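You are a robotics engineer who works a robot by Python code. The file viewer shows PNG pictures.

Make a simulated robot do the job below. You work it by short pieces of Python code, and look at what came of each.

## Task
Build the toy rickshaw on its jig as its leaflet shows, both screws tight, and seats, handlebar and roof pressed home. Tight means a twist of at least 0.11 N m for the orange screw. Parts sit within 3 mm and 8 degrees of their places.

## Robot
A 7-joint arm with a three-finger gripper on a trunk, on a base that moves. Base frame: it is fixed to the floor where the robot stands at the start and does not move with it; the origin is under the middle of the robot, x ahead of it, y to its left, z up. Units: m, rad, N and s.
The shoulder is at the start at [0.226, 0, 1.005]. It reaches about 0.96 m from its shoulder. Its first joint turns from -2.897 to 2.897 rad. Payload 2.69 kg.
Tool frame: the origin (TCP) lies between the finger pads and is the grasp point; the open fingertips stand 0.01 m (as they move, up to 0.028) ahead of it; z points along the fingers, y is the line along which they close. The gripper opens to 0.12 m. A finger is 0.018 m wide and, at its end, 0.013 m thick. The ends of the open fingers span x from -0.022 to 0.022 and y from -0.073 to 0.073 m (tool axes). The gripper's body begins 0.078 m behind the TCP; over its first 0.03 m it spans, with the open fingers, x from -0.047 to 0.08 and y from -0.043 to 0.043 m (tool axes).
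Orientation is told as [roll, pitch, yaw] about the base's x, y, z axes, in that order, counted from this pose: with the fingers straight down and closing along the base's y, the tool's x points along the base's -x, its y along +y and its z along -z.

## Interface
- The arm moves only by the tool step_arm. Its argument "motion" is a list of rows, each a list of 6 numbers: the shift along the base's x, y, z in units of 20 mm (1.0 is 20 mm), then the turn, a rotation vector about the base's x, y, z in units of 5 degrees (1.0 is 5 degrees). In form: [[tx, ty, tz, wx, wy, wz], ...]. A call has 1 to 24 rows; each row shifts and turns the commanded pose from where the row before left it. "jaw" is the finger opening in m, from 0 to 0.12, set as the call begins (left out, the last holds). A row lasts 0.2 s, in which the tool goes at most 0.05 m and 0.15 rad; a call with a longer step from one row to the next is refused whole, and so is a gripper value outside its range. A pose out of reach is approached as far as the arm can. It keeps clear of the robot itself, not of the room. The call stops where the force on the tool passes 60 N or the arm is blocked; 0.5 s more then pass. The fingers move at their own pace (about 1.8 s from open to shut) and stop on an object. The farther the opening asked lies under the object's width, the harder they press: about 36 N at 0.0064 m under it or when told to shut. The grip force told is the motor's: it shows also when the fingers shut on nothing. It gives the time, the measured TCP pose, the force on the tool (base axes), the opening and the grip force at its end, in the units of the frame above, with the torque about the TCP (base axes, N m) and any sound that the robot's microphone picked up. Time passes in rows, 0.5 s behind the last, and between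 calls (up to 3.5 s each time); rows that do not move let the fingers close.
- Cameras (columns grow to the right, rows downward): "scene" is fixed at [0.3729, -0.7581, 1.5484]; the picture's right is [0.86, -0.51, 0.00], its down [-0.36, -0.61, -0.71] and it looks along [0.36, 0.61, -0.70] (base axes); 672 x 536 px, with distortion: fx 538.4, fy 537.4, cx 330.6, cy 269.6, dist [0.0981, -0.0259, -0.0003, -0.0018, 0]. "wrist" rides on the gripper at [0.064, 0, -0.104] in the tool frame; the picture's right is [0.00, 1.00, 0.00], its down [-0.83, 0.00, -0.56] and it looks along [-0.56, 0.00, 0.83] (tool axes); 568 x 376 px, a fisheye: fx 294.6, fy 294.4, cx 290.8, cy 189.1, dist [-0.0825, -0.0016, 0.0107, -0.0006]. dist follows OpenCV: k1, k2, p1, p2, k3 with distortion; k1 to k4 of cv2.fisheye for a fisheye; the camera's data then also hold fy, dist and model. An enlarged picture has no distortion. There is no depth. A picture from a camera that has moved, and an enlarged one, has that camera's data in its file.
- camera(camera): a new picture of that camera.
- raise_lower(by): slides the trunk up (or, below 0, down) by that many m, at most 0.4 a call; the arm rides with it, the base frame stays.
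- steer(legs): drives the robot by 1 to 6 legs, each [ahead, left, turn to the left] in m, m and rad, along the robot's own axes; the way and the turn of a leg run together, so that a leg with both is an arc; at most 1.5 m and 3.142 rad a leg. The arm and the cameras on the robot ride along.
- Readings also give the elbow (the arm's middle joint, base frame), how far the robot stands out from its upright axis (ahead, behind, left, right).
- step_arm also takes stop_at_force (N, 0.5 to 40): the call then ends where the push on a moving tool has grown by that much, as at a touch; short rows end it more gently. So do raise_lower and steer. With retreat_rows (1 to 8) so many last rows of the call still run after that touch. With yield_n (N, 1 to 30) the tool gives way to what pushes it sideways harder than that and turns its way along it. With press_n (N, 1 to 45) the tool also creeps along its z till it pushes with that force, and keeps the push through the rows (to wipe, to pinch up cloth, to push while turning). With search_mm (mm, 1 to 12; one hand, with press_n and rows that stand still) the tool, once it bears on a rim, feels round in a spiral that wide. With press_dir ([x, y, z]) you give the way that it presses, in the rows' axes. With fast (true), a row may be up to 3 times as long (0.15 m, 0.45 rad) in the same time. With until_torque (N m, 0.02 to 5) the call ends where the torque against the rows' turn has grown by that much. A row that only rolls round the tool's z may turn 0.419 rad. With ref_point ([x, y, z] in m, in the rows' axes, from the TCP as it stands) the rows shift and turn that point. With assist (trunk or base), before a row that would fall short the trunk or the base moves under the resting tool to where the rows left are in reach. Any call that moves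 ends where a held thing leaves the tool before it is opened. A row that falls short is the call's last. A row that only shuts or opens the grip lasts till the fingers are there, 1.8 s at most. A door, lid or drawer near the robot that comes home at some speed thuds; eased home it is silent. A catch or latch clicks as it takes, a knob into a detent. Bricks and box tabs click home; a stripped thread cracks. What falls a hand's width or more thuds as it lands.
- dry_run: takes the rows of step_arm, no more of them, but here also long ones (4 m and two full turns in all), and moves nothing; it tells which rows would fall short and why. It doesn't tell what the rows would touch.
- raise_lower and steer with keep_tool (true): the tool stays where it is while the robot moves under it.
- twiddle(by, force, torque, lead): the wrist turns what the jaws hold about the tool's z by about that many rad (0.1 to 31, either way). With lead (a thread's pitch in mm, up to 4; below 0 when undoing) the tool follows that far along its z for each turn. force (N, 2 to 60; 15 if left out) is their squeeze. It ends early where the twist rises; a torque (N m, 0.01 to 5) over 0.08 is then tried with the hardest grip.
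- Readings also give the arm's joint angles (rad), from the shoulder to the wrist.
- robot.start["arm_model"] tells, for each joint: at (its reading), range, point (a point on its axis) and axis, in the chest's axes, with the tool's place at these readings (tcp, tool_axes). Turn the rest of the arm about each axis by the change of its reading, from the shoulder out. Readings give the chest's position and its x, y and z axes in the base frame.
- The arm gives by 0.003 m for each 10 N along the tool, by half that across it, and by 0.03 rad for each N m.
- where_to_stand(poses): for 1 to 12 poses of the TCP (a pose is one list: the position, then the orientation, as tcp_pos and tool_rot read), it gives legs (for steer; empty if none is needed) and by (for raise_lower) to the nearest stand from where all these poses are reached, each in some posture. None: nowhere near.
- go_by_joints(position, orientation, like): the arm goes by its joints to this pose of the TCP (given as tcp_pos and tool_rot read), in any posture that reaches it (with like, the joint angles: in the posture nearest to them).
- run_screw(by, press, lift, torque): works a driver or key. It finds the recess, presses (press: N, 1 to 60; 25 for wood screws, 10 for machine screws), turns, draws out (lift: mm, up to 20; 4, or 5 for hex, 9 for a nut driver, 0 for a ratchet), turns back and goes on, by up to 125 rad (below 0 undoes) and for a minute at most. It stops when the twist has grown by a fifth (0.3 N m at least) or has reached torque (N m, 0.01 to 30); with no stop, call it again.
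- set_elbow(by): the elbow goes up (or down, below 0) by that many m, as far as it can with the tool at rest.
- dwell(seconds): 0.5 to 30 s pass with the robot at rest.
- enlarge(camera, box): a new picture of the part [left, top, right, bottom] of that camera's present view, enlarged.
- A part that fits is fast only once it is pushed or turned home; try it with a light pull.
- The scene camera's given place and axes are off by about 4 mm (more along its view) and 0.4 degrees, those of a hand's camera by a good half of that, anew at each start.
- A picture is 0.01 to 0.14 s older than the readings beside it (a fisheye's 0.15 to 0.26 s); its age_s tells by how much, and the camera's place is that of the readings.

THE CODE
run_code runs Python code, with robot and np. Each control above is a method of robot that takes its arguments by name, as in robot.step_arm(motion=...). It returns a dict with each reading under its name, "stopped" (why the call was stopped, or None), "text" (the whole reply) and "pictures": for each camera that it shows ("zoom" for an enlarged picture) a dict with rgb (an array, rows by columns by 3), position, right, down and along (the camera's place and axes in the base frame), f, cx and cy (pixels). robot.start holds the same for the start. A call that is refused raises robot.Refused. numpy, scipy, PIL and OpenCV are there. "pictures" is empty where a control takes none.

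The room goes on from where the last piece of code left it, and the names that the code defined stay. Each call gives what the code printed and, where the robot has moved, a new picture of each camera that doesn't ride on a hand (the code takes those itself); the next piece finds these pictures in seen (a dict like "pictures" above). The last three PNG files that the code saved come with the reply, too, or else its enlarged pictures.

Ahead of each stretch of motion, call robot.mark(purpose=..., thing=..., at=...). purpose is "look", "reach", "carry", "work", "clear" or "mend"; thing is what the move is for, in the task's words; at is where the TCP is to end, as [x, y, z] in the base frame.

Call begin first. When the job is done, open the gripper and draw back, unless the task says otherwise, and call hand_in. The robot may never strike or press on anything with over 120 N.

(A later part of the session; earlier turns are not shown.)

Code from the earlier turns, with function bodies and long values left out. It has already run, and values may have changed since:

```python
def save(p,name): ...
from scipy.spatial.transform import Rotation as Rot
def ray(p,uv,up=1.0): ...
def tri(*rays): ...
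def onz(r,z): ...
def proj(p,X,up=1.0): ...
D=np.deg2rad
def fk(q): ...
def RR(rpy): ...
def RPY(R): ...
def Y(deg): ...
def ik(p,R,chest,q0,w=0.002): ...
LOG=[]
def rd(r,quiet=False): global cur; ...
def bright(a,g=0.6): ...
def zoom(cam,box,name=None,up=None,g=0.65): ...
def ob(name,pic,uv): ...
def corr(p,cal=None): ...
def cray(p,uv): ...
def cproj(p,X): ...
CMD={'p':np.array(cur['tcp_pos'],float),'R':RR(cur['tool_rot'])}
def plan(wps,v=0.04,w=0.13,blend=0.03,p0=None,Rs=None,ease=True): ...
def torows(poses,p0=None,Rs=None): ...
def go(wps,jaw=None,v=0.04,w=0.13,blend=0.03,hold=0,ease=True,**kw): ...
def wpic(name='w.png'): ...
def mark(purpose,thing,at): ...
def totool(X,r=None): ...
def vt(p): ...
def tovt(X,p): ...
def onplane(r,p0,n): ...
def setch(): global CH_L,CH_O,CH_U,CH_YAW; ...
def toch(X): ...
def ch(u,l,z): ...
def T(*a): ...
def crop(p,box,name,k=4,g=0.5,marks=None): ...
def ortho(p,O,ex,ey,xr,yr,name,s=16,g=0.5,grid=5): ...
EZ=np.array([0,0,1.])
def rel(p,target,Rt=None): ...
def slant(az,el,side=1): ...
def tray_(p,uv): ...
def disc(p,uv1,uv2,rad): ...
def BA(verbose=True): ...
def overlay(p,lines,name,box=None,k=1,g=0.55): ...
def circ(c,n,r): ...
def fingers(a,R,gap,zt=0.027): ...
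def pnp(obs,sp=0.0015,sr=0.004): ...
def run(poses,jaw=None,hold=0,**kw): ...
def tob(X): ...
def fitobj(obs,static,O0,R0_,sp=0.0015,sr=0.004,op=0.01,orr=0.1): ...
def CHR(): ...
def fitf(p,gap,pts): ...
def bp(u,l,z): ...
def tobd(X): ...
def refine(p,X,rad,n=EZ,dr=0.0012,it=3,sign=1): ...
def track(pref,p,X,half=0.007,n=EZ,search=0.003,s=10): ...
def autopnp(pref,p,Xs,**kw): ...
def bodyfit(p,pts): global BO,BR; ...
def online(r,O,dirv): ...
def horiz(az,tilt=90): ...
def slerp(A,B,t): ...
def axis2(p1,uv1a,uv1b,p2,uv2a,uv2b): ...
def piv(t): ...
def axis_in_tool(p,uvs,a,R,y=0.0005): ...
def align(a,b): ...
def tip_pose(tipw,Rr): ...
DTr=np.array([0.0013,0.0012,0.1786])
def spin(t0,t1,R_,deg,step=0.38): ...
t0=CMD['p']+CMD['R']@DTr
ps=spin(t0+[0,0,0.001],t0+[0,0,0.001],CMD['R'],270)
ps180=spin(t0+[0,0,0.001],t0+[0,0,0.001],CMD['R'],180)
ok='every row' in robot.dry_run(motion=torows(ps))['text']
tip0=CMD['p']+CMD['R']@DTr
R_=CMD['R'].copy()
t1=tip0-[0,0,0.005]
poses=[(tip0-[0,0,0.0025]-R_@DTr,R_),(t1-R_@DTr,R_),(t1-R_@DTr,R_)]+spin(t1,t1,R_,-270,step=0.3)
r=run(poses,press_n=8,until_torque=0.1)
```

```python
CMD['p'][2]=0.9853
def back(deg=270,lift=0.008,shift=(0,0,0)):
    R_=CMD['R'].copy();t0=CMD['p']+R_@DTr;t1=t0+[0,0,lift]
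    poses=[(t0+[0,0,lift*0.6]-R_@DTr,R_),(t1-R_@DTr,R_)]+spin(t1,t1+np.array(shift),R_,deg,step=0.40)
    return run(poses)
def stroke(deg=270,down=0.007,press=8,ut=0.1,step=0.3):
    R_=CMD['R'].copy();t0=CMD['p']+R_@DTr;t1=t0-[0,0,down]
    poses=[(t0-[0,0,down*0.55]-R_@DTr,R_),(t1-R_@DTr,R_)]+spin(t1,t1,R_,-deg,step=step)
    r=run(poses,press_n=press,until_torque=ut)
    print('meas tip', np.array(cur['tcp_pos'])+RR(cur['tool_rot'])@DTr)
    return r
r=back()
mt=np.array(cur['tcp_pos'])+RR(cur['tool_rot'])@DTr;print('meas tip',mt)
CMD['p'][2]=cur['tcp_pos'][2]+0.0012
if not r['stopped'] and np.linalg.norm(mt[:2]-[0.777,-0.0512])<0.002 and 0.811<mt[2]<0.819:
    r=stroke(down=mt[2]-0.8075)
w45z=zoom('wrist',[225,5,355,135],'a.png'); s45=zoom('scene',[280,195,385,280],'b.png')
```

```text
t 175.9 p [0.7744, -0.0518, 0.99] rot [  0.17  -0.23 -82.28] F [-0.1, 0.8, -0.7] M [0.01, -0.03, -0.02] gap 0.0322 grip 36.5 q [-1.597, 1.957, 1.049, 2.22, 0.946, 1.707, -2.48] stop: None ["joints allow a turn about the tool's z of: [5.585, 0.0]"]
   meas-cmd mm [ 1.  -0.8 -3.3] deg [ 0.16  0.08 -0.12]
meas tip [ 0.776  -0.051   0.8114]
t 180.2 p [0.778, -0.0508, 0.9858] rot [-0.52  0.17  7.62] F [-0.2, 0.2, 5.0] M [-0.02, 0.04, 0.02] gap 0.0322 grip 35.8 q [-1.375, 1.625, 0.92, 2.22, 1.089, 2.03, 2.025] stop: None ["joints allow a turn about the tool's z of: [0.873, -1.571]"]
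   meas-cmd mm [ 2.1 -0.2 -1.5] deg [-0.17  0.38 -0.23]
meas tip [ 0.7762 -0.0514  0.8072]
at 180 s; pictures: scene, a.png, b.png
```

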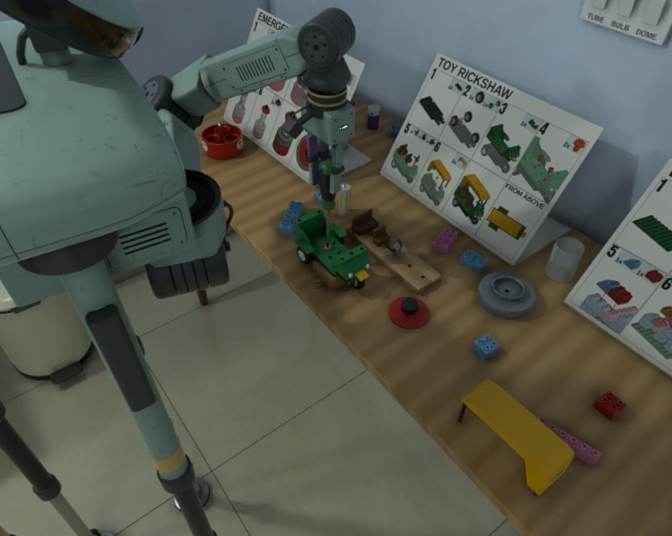

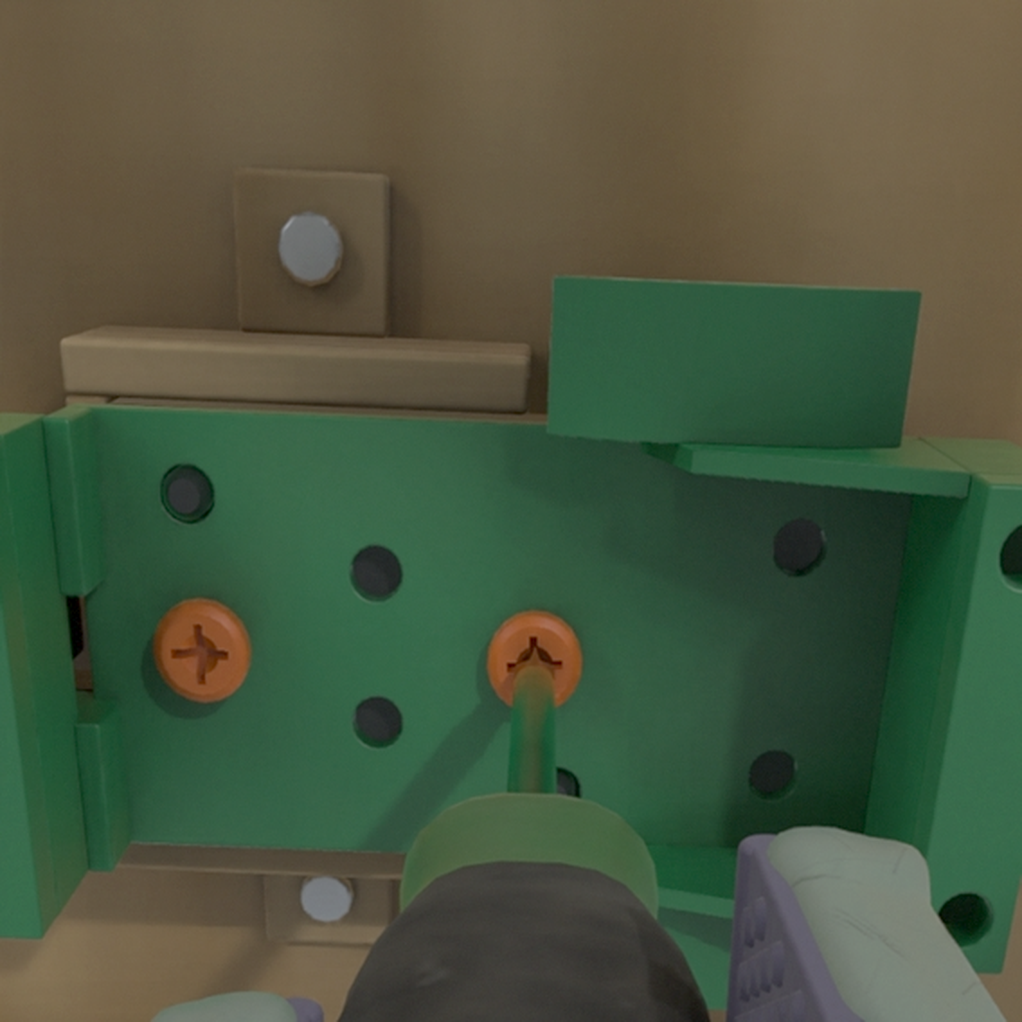

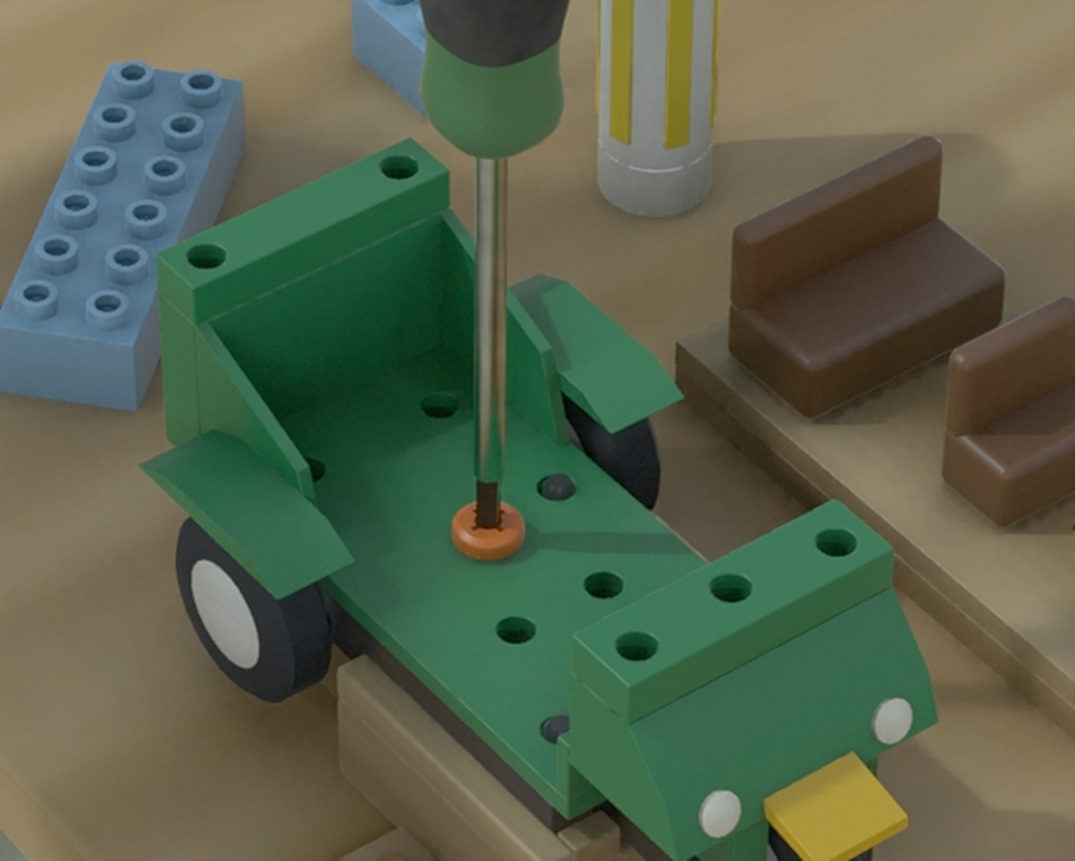

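```python
def slow(deg,press=10,ut=0.13,step=0.06):
    R_=CMD['R'].copy();t0=CMD['p']+R_@DTr
    r=run(spin(t0,t0,R_,-deg,step=step),press_n=press,until_torque=ut)
    print('meas tip', np.array(cur['tcp_pos'])+RR(cur['tool_rot'])@DTr);return r
r=slow(45)
print(r['text'])
w46z=zoom('wrist',[225,5,355,135],'a.png'); s46=zoom('scene',[280,195,385,280],'b.png')
```

```text
t 183.5 p [0.7756, -0.0518, 0.9861] rot [ -0.11  -0.46 -36.61] F [-0.3, 0.3, 9.9] M [0.07, 0.04, 0.01] gap 0.0322 grip 35.5 q [-1.375, 1.62, 0.913, 2.229, 1.091, 2.033, 2.794] stop: None ["joints allow a turn about the tool's z of: [0.175, -1.571]"]
   meas-cmd mm [ 0.8 -0.5 -1.2] deg [-0.   -0.01  0.54]
meas tip [ 0.7762 -0.0512  0.8075]
t: 183.5
tcp_pos: [0.7756, -0.0518, 0.9861]
tool_rot: [-0.002, -0.008, -0.639]
force: [-0.3, 0.3, 9.9]
moment: [0.07, 0.04, 0.01]
finger_gap: 0.0322
grip_force: 35.5
joint angles: [-1.375, 1.62, 0.913, 2.229, 1.091, 2.033, 2.794]
elbow: [0.575, 0.1951, 1.0405]
joints allow a turn about the tool's z of: [0.175, -1.571]
trunk travel left (down, up): [-0.581, 0.032]
robot x, y, heading: [0.2537, -0.1489, -0.004]
stands out: [0.572, 0.306, 0.416, 0.306]
chest position: [0.3775, -0.1511, 1.0033]
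chest axes: [[1.0, -0.0017, 0.0008], [0.0017, 1.0, 0.0001], [-0.0008, -0.0001, 1.0]]
at 183 s; pictures: scene, a.png, b.png
```

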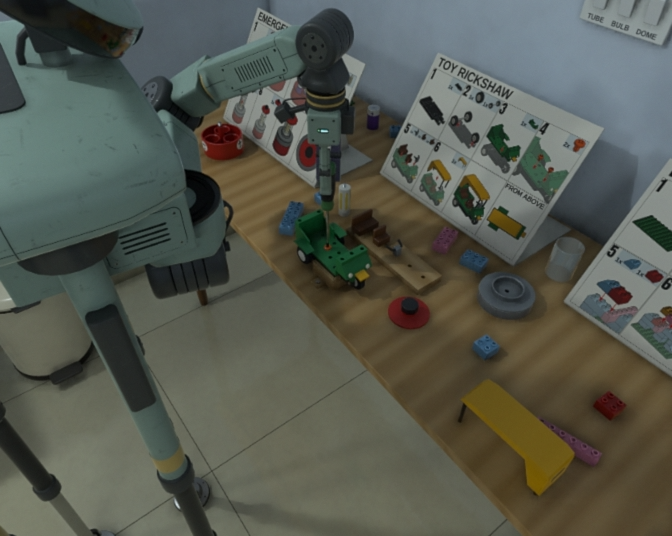

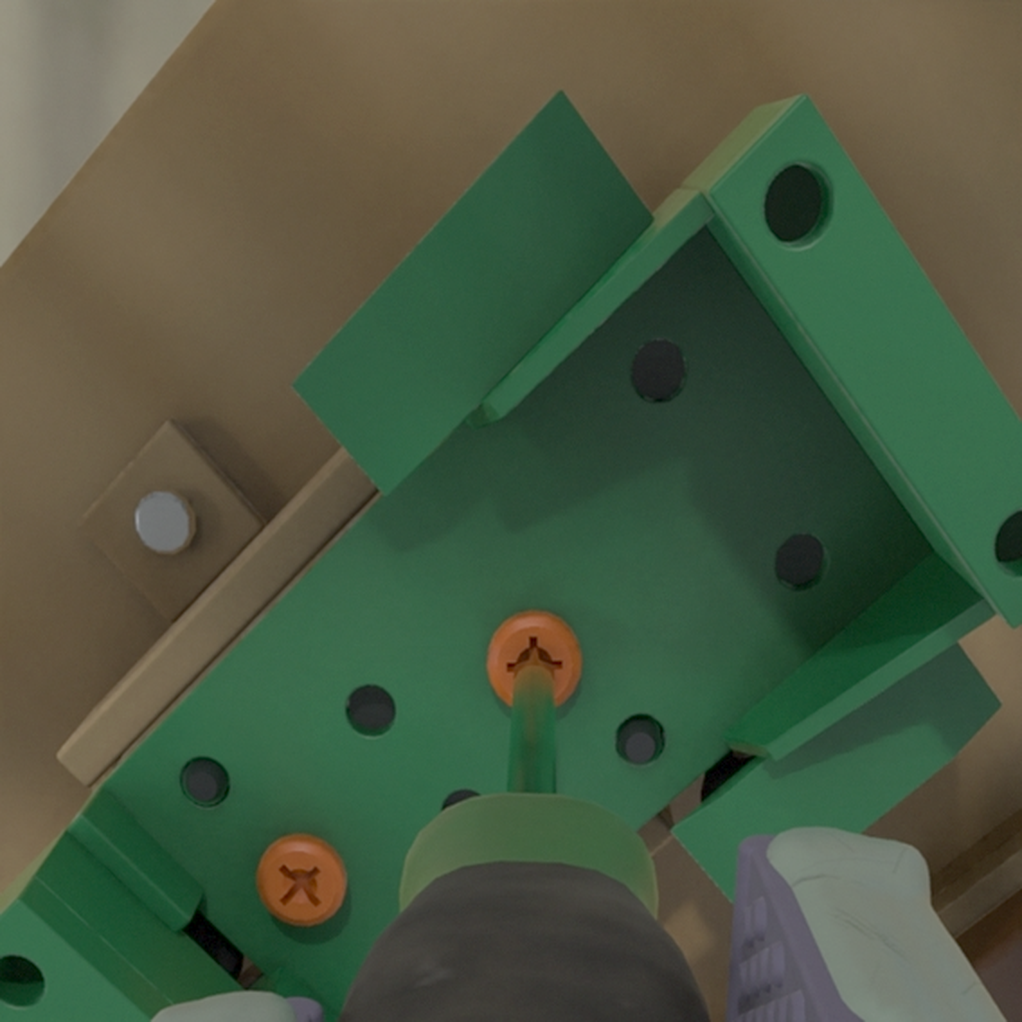

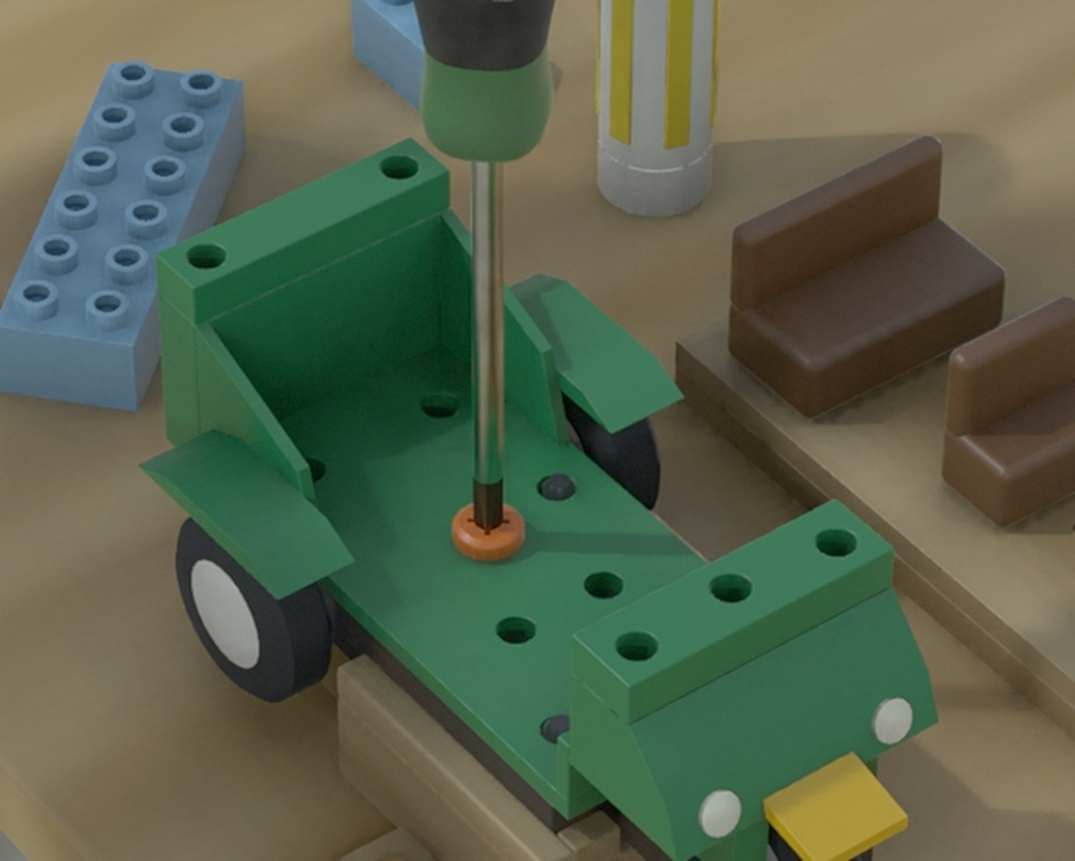

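```python
print([ (l['t'],l['moment'][2]) for l in LOG[-30:]])
bodyfit(s46,{'b_R1':(206,256),'b_R2':(398.5,167.5),'b_F1':(636,646),'b_F2':(730.5,588),'b_F3':(835,542.5),'b_s1':(516,630),'b_s2':(602.5,585),'b_bench2':(439.5,405)})
sz=zoom('scene',[316,235,340,256],None)
c=lambda z:bp(-50.7,0.3,z)
overlay(sz,[circ(c(0),EZ,0.0072),circ(c(4.8),EZ,0.0072)],'a.png')
overlay(sz,[],'b.png')
```

```text
[(62.2, -0.03), (64.6, -0.01), (65.1, 0.01), (65.7, -0.01), (69.2, -0.04), (70.3, 0.0), (72.2, -0.05), (72.8, 0.03), (74.3, 0.04), (78.1, 0.01), (79.3, 0.0), (80.5, 0.0), (85.5, -0.01), (86.9, 0.01), (88.4, -0.02), (91.2, 0.02), (94.0, -0.01), (96.9, 0.01), (98.9, -0.01), (99.6, 0.0), (101.6, -0.01), (102.8, 0.0), (105.5, -0.01), (106.4, 0.0), (164.7, 0.0), (168.0, -0.04), (172.4, 0.04), (175.9, -0.02), (180.2, 0.02), (183.5, 0.01)]
body moved [-0.36 -0.02 -5.16] res 0.9
at 183 s; pictures: a.png, b.png
```

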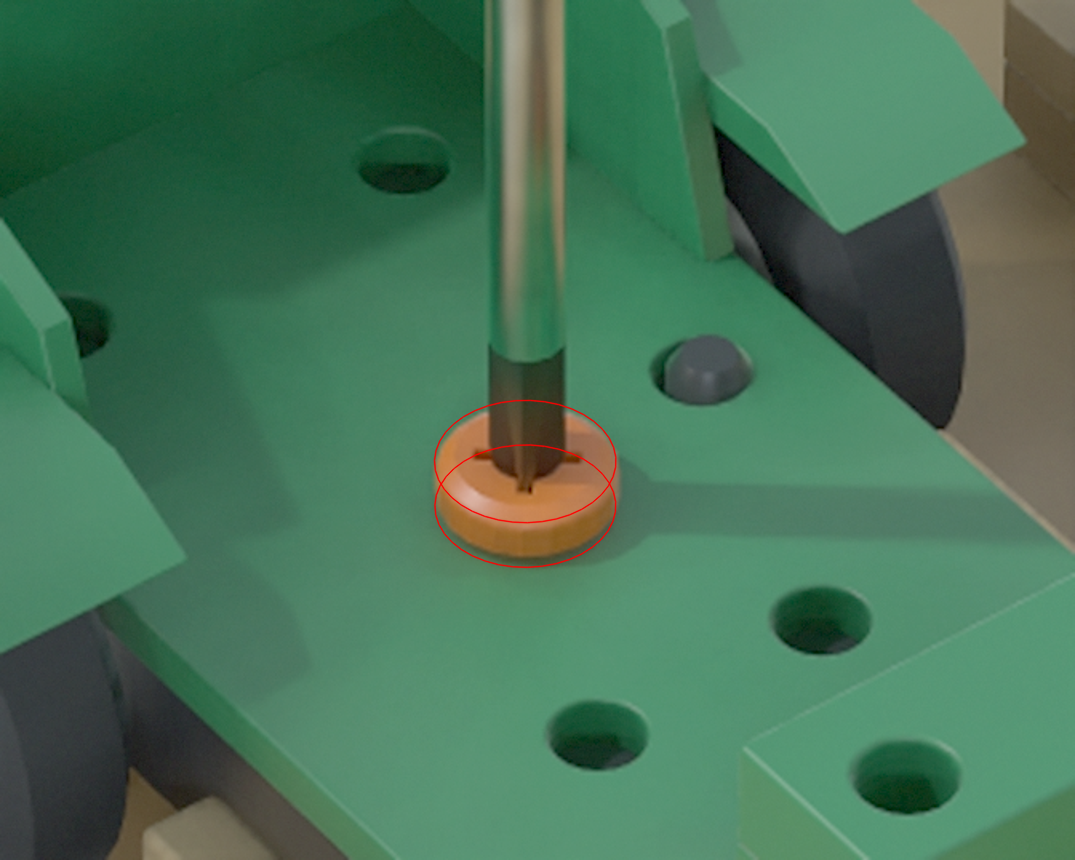

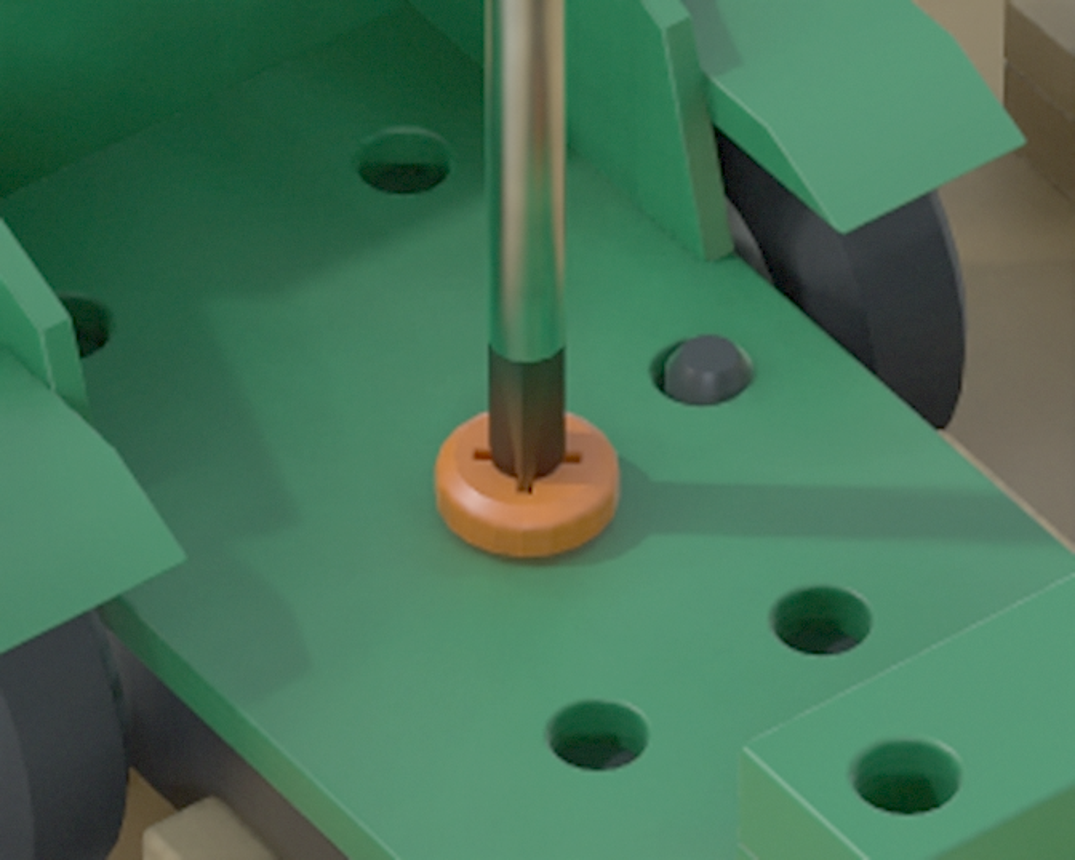

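```python
CMD['p'][2]=0.982
r=back(270,lift=0.0095)
mt=np.array(cur['tcp_pos'])+RR(cur['tool_rot'])@DTr;print('meas tip',mt)
CMD['p'][2]=cur['tcp_pos'][2]+0.0012
if not r['stopped'] and np.linalg.norm(mt[:2]-[0.7765,-0.0512])<0.002 and 0.810<mt[2]<0.819:
    r=stroke(deg=175,down=mt[2]-0.8065,press=10,ut=0.07,step=0.15)
print(r['text'])
w47z=zoom('wrist',[225,5,355,135],'a.png'); sz2=zoom('scene',[316,235,340,256],None);overlay(sz2,[],'b.png')
```

```text
t 186.9 p [0.7729, -0.0494, 0.9885] rot [   0.63    0.11 -127.25] F [0.8, -0.1, -0.7] M [0.0, -0.01, 0.01] gap 0.0322 grip 35.9 q [-1.604, 1.944, 1.04, 2.227, 0.951, 1.712, -1.696] stop: None ["joints allow a turn about the tool's z of: [4.887, 0.0]"]
   meas-cmd mm [ 0.2  0.5 -3. ] deg [ 0.08 -0.29 -0.1 ]
meas tip [ 0.7764 -0.05    0.8099]
t: 186.9
tcp_pos: [0.7729, -0.0494, 0.9885]
tool_rot: [0.011, 0.002, -2.221]
force: [0.8, -0.1, -0.7]
moment: [0.0, -0.01, 0.01]
finger_gap: 0.0322
grip_force: 35.9
joint angles: [-1.604, 1.944, 1.04, 2.227, 0.951, 1.712, -1.696]
elbow: [0.5018, 0.1771, 1.1515]
joints allow a turn about the tool's z of: [4.887, 0.0]
trunk travel left (down, up): [-0.58, 0.033]
robot x, y, heading: [0.2537, -0.1489, -0.004]
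stands out: [0.581, 0.306, 0.407, 0.306]
chest position: [0.378, -0.1509, 1.0033]
chest axes: [[1.0, -0.0017, 0.0], [0.0017, 1.0, -0.0003], [0.0, 0.0003, 1.0]]
at 187 s; pictures: scene, a.png, b.png
```

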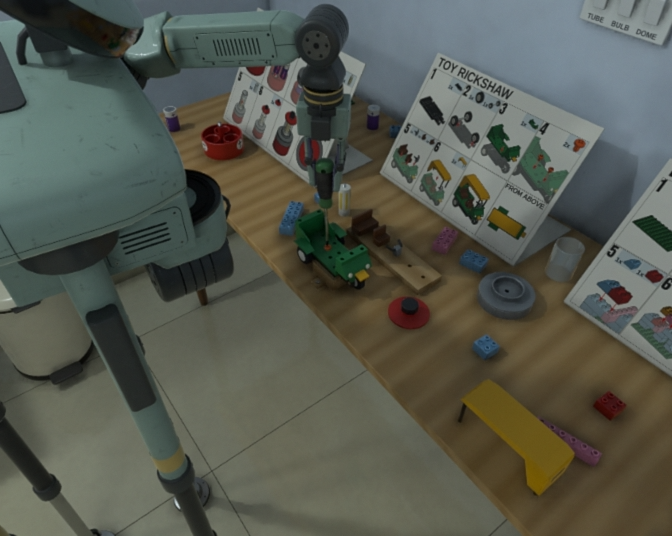

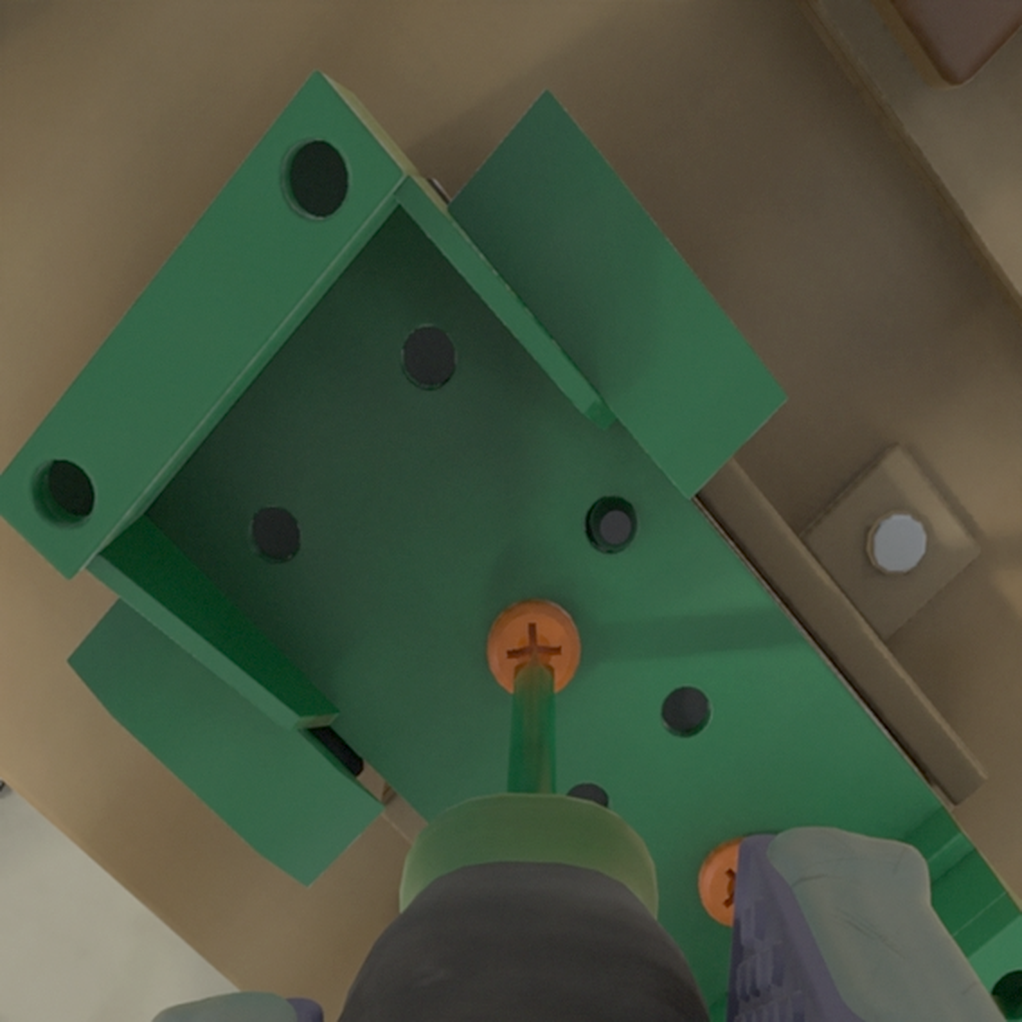

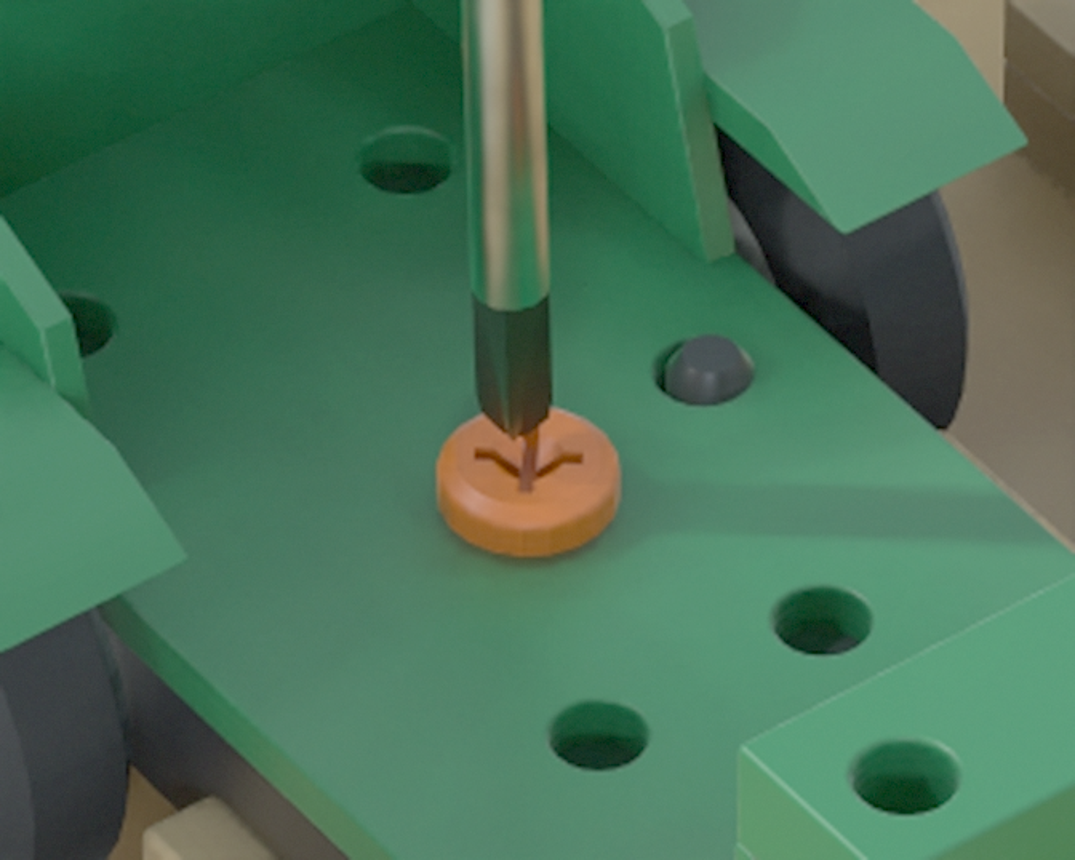

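```python
def stroke(deg=270,down=0.007,press=8,ut=0.1,step=0.3,shift=(0,0)):
    R_=CMD['R'].copy();t0=CMD['p']+R_@DTr;t1=t0+[shift[0],shift[1],-down]
    poses=[(t0+[shift[0],shift[1],-down*0.55]-R_@DTr,R_),(t1-R_@DTr,R_)]+spin(t1,t1,R_,-deg,step=step)
    r=run(poses,press_n=press,until_torque=ut)
    print(len(poses),'meas tip', np.array(cur['tcp_pos'])+RR(cur['tool_rot'])@DTr)
    return r
r=stroke(deg=180,down=0.005,press=10,ut=0.07,step=0.15,shift=(0.0004,-0.0005))
print(r['text'])
w47z=zoom('wrist',[225,5,355,135],'a.png'); sz2=zoom('scene',[316,235,340,256],None);overlay(sz2,[],'b.png')
```

```text
t 192.2 p [0.7752, -0.0502, 0.9841] rot [-0.92 -0.06 52.88] F [0.5, 0.0, 10.5] M [-0.04, -0.06, 0.05] gap 0.0322 grip 36.0 q [-1.381, 1.614, 0.913, 2.231, 1.098, 2.03, 1.236] stop: None ["joints allow a turn about the tool's z of: [1.745, -1.571]"]
   meas-cmd mm [-1.4 -0.4 -0.6] deg [-0.14 -0.48  0.04]
24 meas tip [ 0.7758 -0.0521  0.8055]
t: 192.2
tcp_pos: [0.7752, -0.0502, 0.9841]
tool_rot: [-0.016, -0.001, 0.923]
force: [0.5, 0.0, 10.5]
moment: [-0.04, -0.06, 0.05]
finger_gap: 0.0322
grip_force: 36.0
joint angles: [-1.381, 1.614, 0.913, 2.231, 1.098, 2.03, 1.236]
elbow: [0.5756, 0.1966, 1.0391]
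joints allow a turn about the tool's z of: [1.745, -1.571]
trunk travel left (down, up): [-0.58, 0.033]
robot x, y, heading: [0.2537, -0.1489, -0.004]
stands out: [0.572, 0.306, 0.417, 0.306]
chest position: [0.3775, -0.151, 1.0035]
chest axes: [[1.0, -0.0018, 0.0007], [0.0018, 1.0, 0.0], [-0.0007, 0.0, 1.0]]
at 192 s; pictures: scene, a.png, b.png
```

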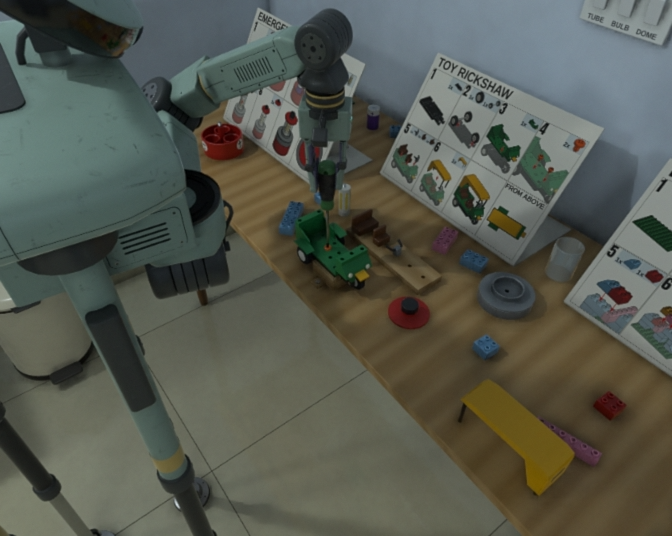

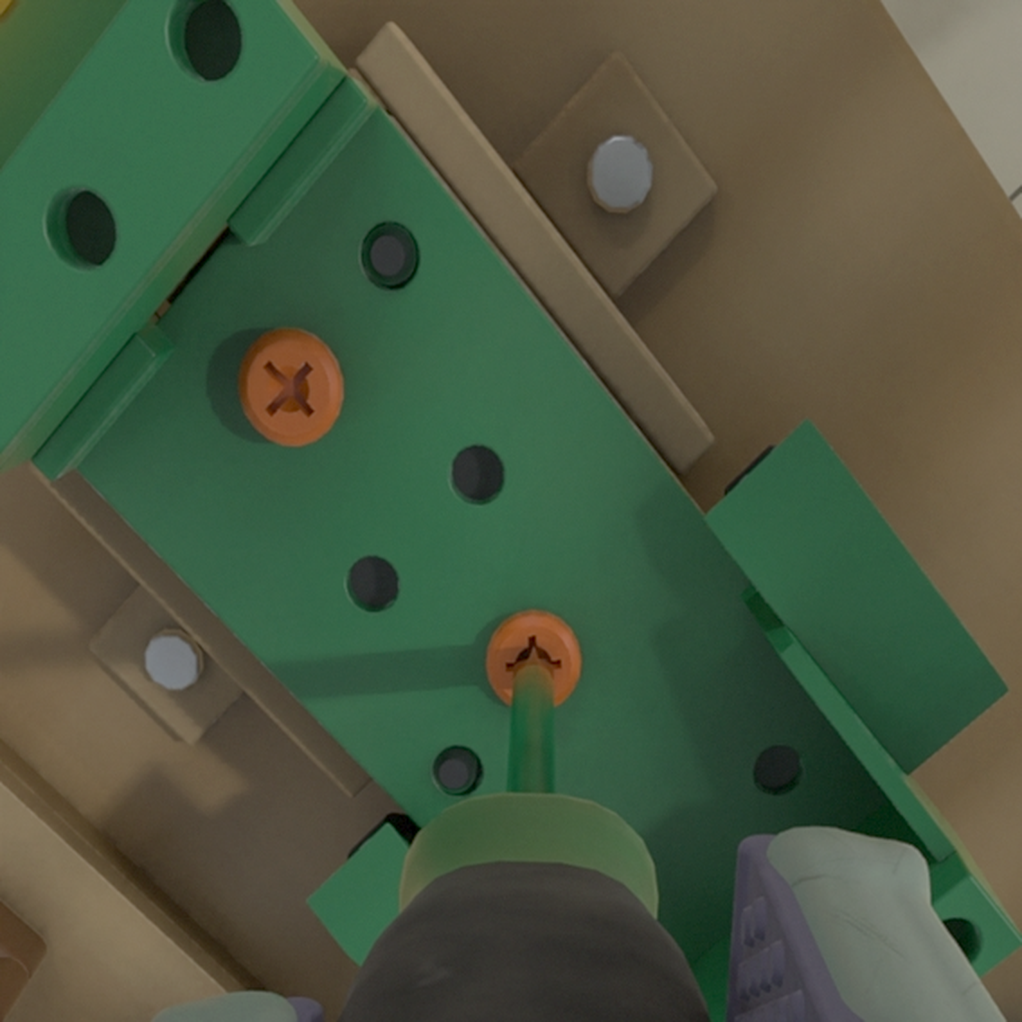

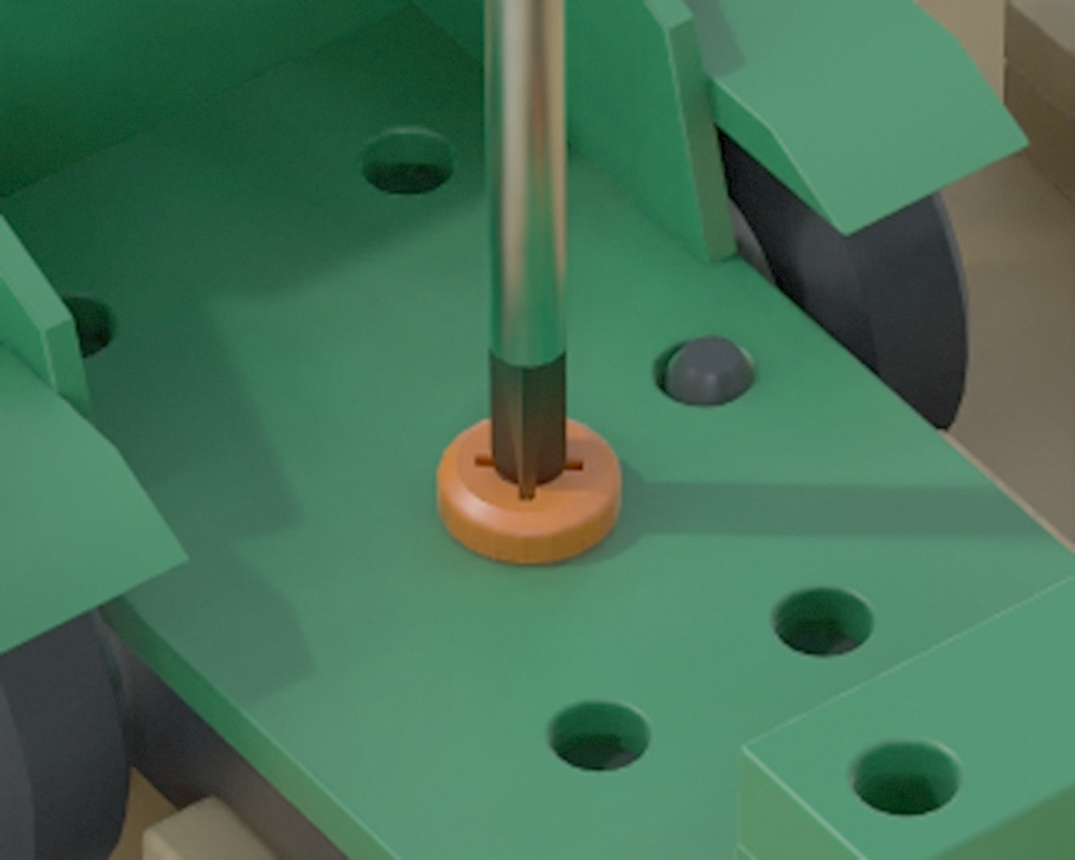

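```python
r=slow(78,press=12,ut=0.10,step=0.06)
print(r['text'])
w48z=zoom('wrist',[225,5,355,135],'a.png'); sz3=zoom('scene',[316,235,340,256],None);overlay(sz3,[],'b.png')
```

```text
t 197.3 p [0.7751, -0.0533, 0.9834] rot [  0.17  -0.4  -24.69] F [0.3, 0.1, 9.9] M [0.09, 0.01, 0.03] gap 0.0322 grip 35.9 q [-1.372, 1.62, 0.915, 2.236, 1.096, 2.033, 2.578] stop: None ["joints allow a turn about the tool's z of: [0.349, -1.571]"]
   meas-cmd mm [-0.4 -1.6 -1.3] deg [ 0.35 -0.15  0.46]
meas tip [ 0.7758 -0.0517  0.8048]
t: 197.3
tcp_pos: [0.7751, -0.0533, 0.9834]
tool_rot: [0.003, -0.007, -0.431]
force: [0.3, 0.1, 9.9]
moment: [0.09, 0.01, 0.03]
finger_gap: 0.0322
grip_force: 35.9
joint angles: [-1.372, 1.62, 0.915, 2.236, 1.096, 2.033, 2.578]
elbow: [0.5785, 0.1933, 1.0446]
joints allow a turn about the tool's z of: [0.349, -1.571]
trunk travel left (down, up): [-0.58, 0.033]
robot x, y, heading: [0.2537, -0.1489, -0.004]
stands out: [0.571, 0.306, 0.416, 0.306]
chest position: [0.3776, -0.1511, 1.0034]
chest axes: [[1.0, -0.0018, 0.0006], [0.0018, 1.0, 0.0001], [-0.0006, -0.0001, 1.0]]
at 197 s; pictures: scene, a.png, b.png
```

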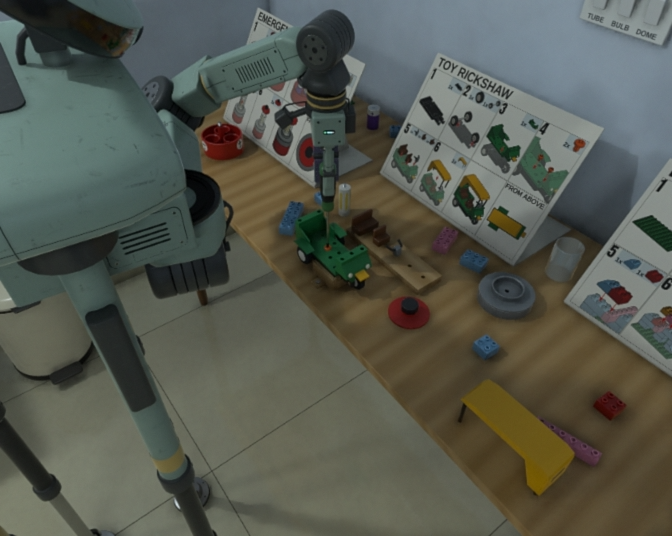

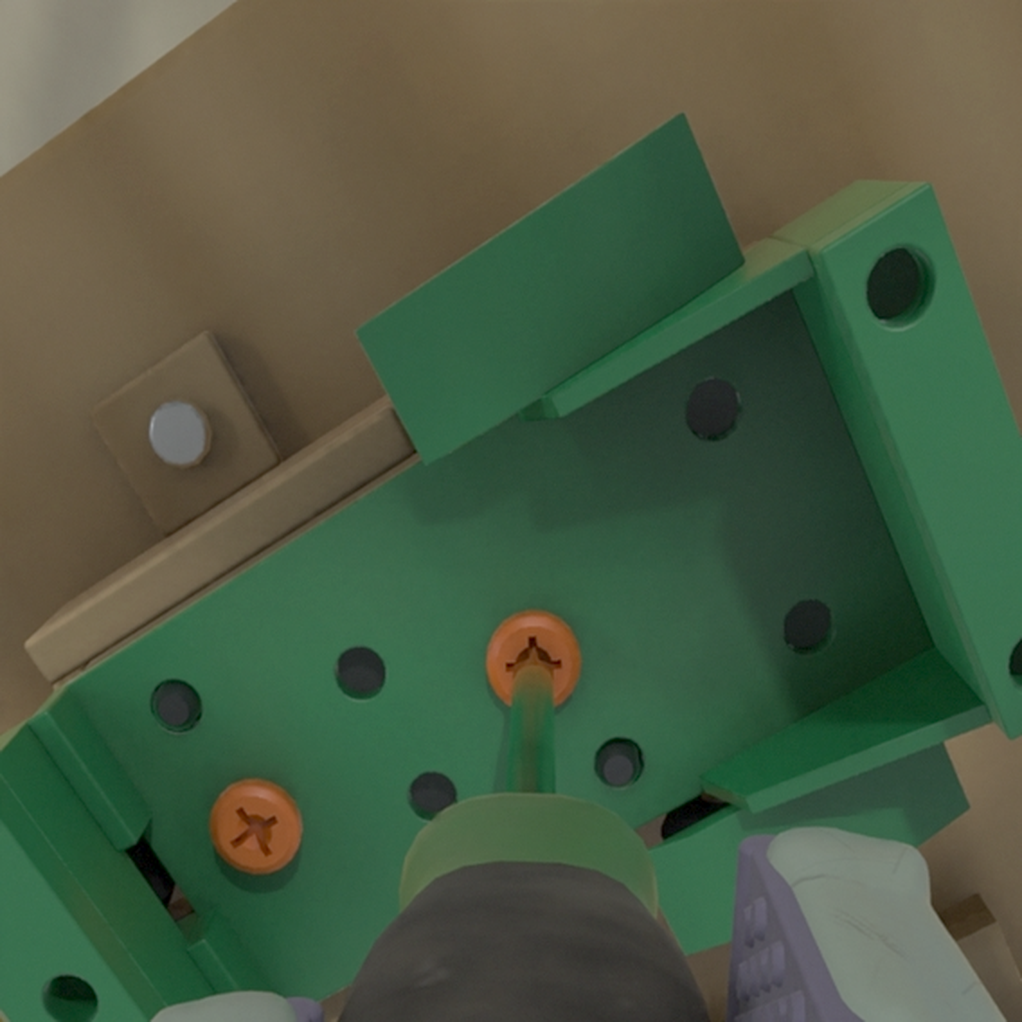

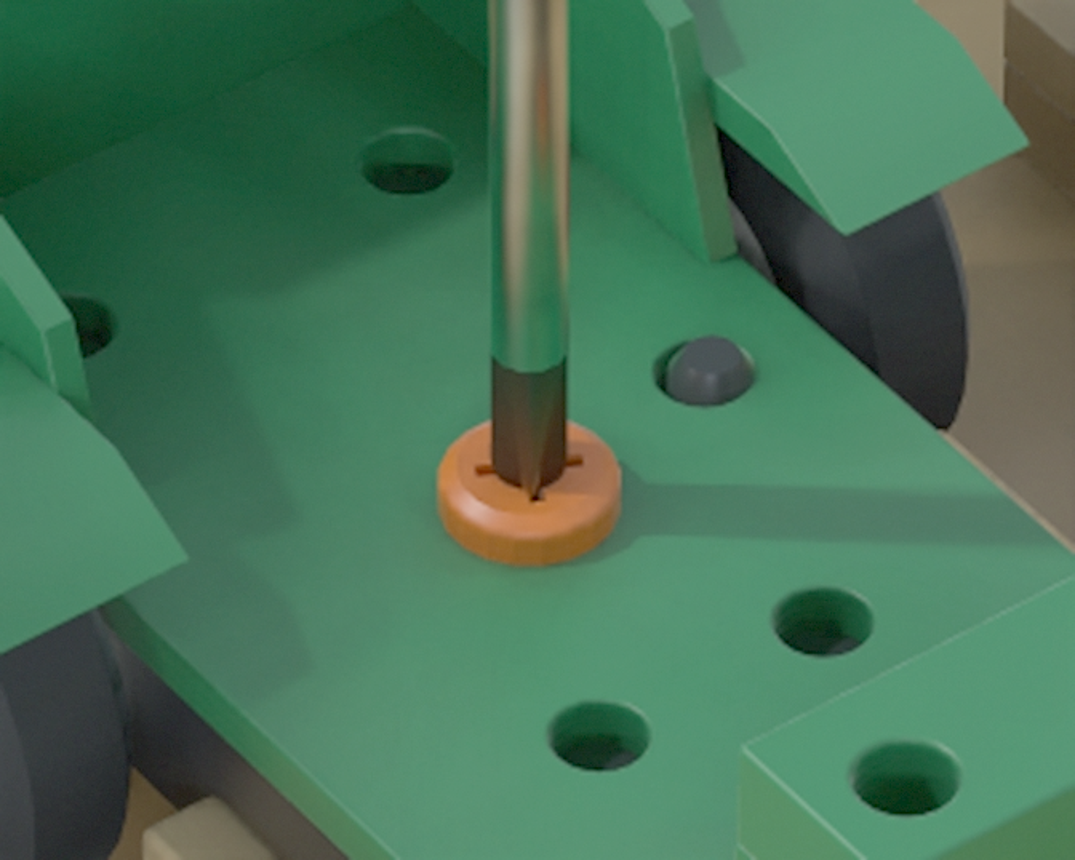

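```python
def resync(): CMD['p'][2]=cur['tcp_pos'][2]+0.0012-0.0003*(cur['force'][2]+1)-0.002
resync()
r=back(270,lift=0.0105)
mt=np.array(cur['tcp_pos'])+RR(cur['tool_rot'])@DTr;print('meas tip',mt)
CMD['p'][2]=cur['tcp_pos'][2]+0.0012
if not r['stopped'] and np.linalg.norm(mt[:2]-[0.7765,-0.0512])<0.002 and 0.807<mt[2]<0.819:
    r=stroke(deg=150,down=mt[2]-0.8035,press=12,ut=0.07,step=0.125)
print(r['text'])
w49z=zoom('wrist',[225,5,355,135],'a.png'); sz4=zoom('scene',[316,235,340,256],None);overlay(sz4,[],'b.png')
```

```text
t 200.7 p [0.774, -0.0515, 0.9896] rot [   0.57    0.11 -115.11] F [-0.1, -0.7, -0.4] M [0.01, 0.0, 0.01] gap 0.0322 grip 35.7 q [-1.602, 1.957, 1.044, 2.229, 0.948, 1.702, -1.911] stop: None ["joints allow a turn about the tool's z of: [5.061, 0.0]"]
   meas-cmd mm [ 0.8 -0.7 -0.2] deg [ 0.23 -0.29  0.04]
meas tip [ 0.7774 -0.0513  0.811 ]
t 203.9 p [0.7739, -0.0493, 0.9832] rot [  0.4    0.86 176.01] F [0.0, 0.1, 0.2] M [0.02, -0.05, -0.03] gap 0.0322 grip 35.5 q [-1.464, 1.716, 0.962, 2.238, 1.058, 1.92, -0.846] stop: stopped in row 14: the torque grew by the amount asked; the commanded pose is now the measured one ["joints allow a turn about the tool's z of: [3.84, -1.222]", 'stopped in row 14: the torque grew by the amount asked; the commanded pose is now the measured one']
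   stopped at [ 0.7736 -0.0488  0.9833] left [2.3 0.1 0. ]
24 meas tip [ 0.7777 -0.052   0.8047]
t: 203.9
tcp_pos: [0.7739, -0.0493, 0.9832]
tool_rot: [0.007, 0.015, 3.072]
force: [0.0, 0.1, 0.2]
moment: [0.02, -0.05, -0.03]
finger_gap: 0.0322
grip_force: 35.5
joint angles: [-1.464, 1.716, 0.962, 2.238, 1.058, 1.92, -0.846]
elbow: [0.5458, 0.1969, 1.0745]
joints allow a turn about the tool's z of: [3.84, -1.222]
trunk travel left (down, up): [-0.579, 0.034]
robot x, y, heading: [0.2537, -0.1489, -0.004]
stands out: [0.607, 0.306, 0.417, 0.306]
chest position: [0.3783, -0.1523, 1.0026]
chest axes: [[1.0, -0.0018, 0.0], [0.0018, 1.0, 0.0], [0.0, 0.0, 1.0]]
stopped in row 14: the torque grew by the amount asked; the commanded pose is now the measured one
at 204 s; pictures: scene, a.png, b.png
```

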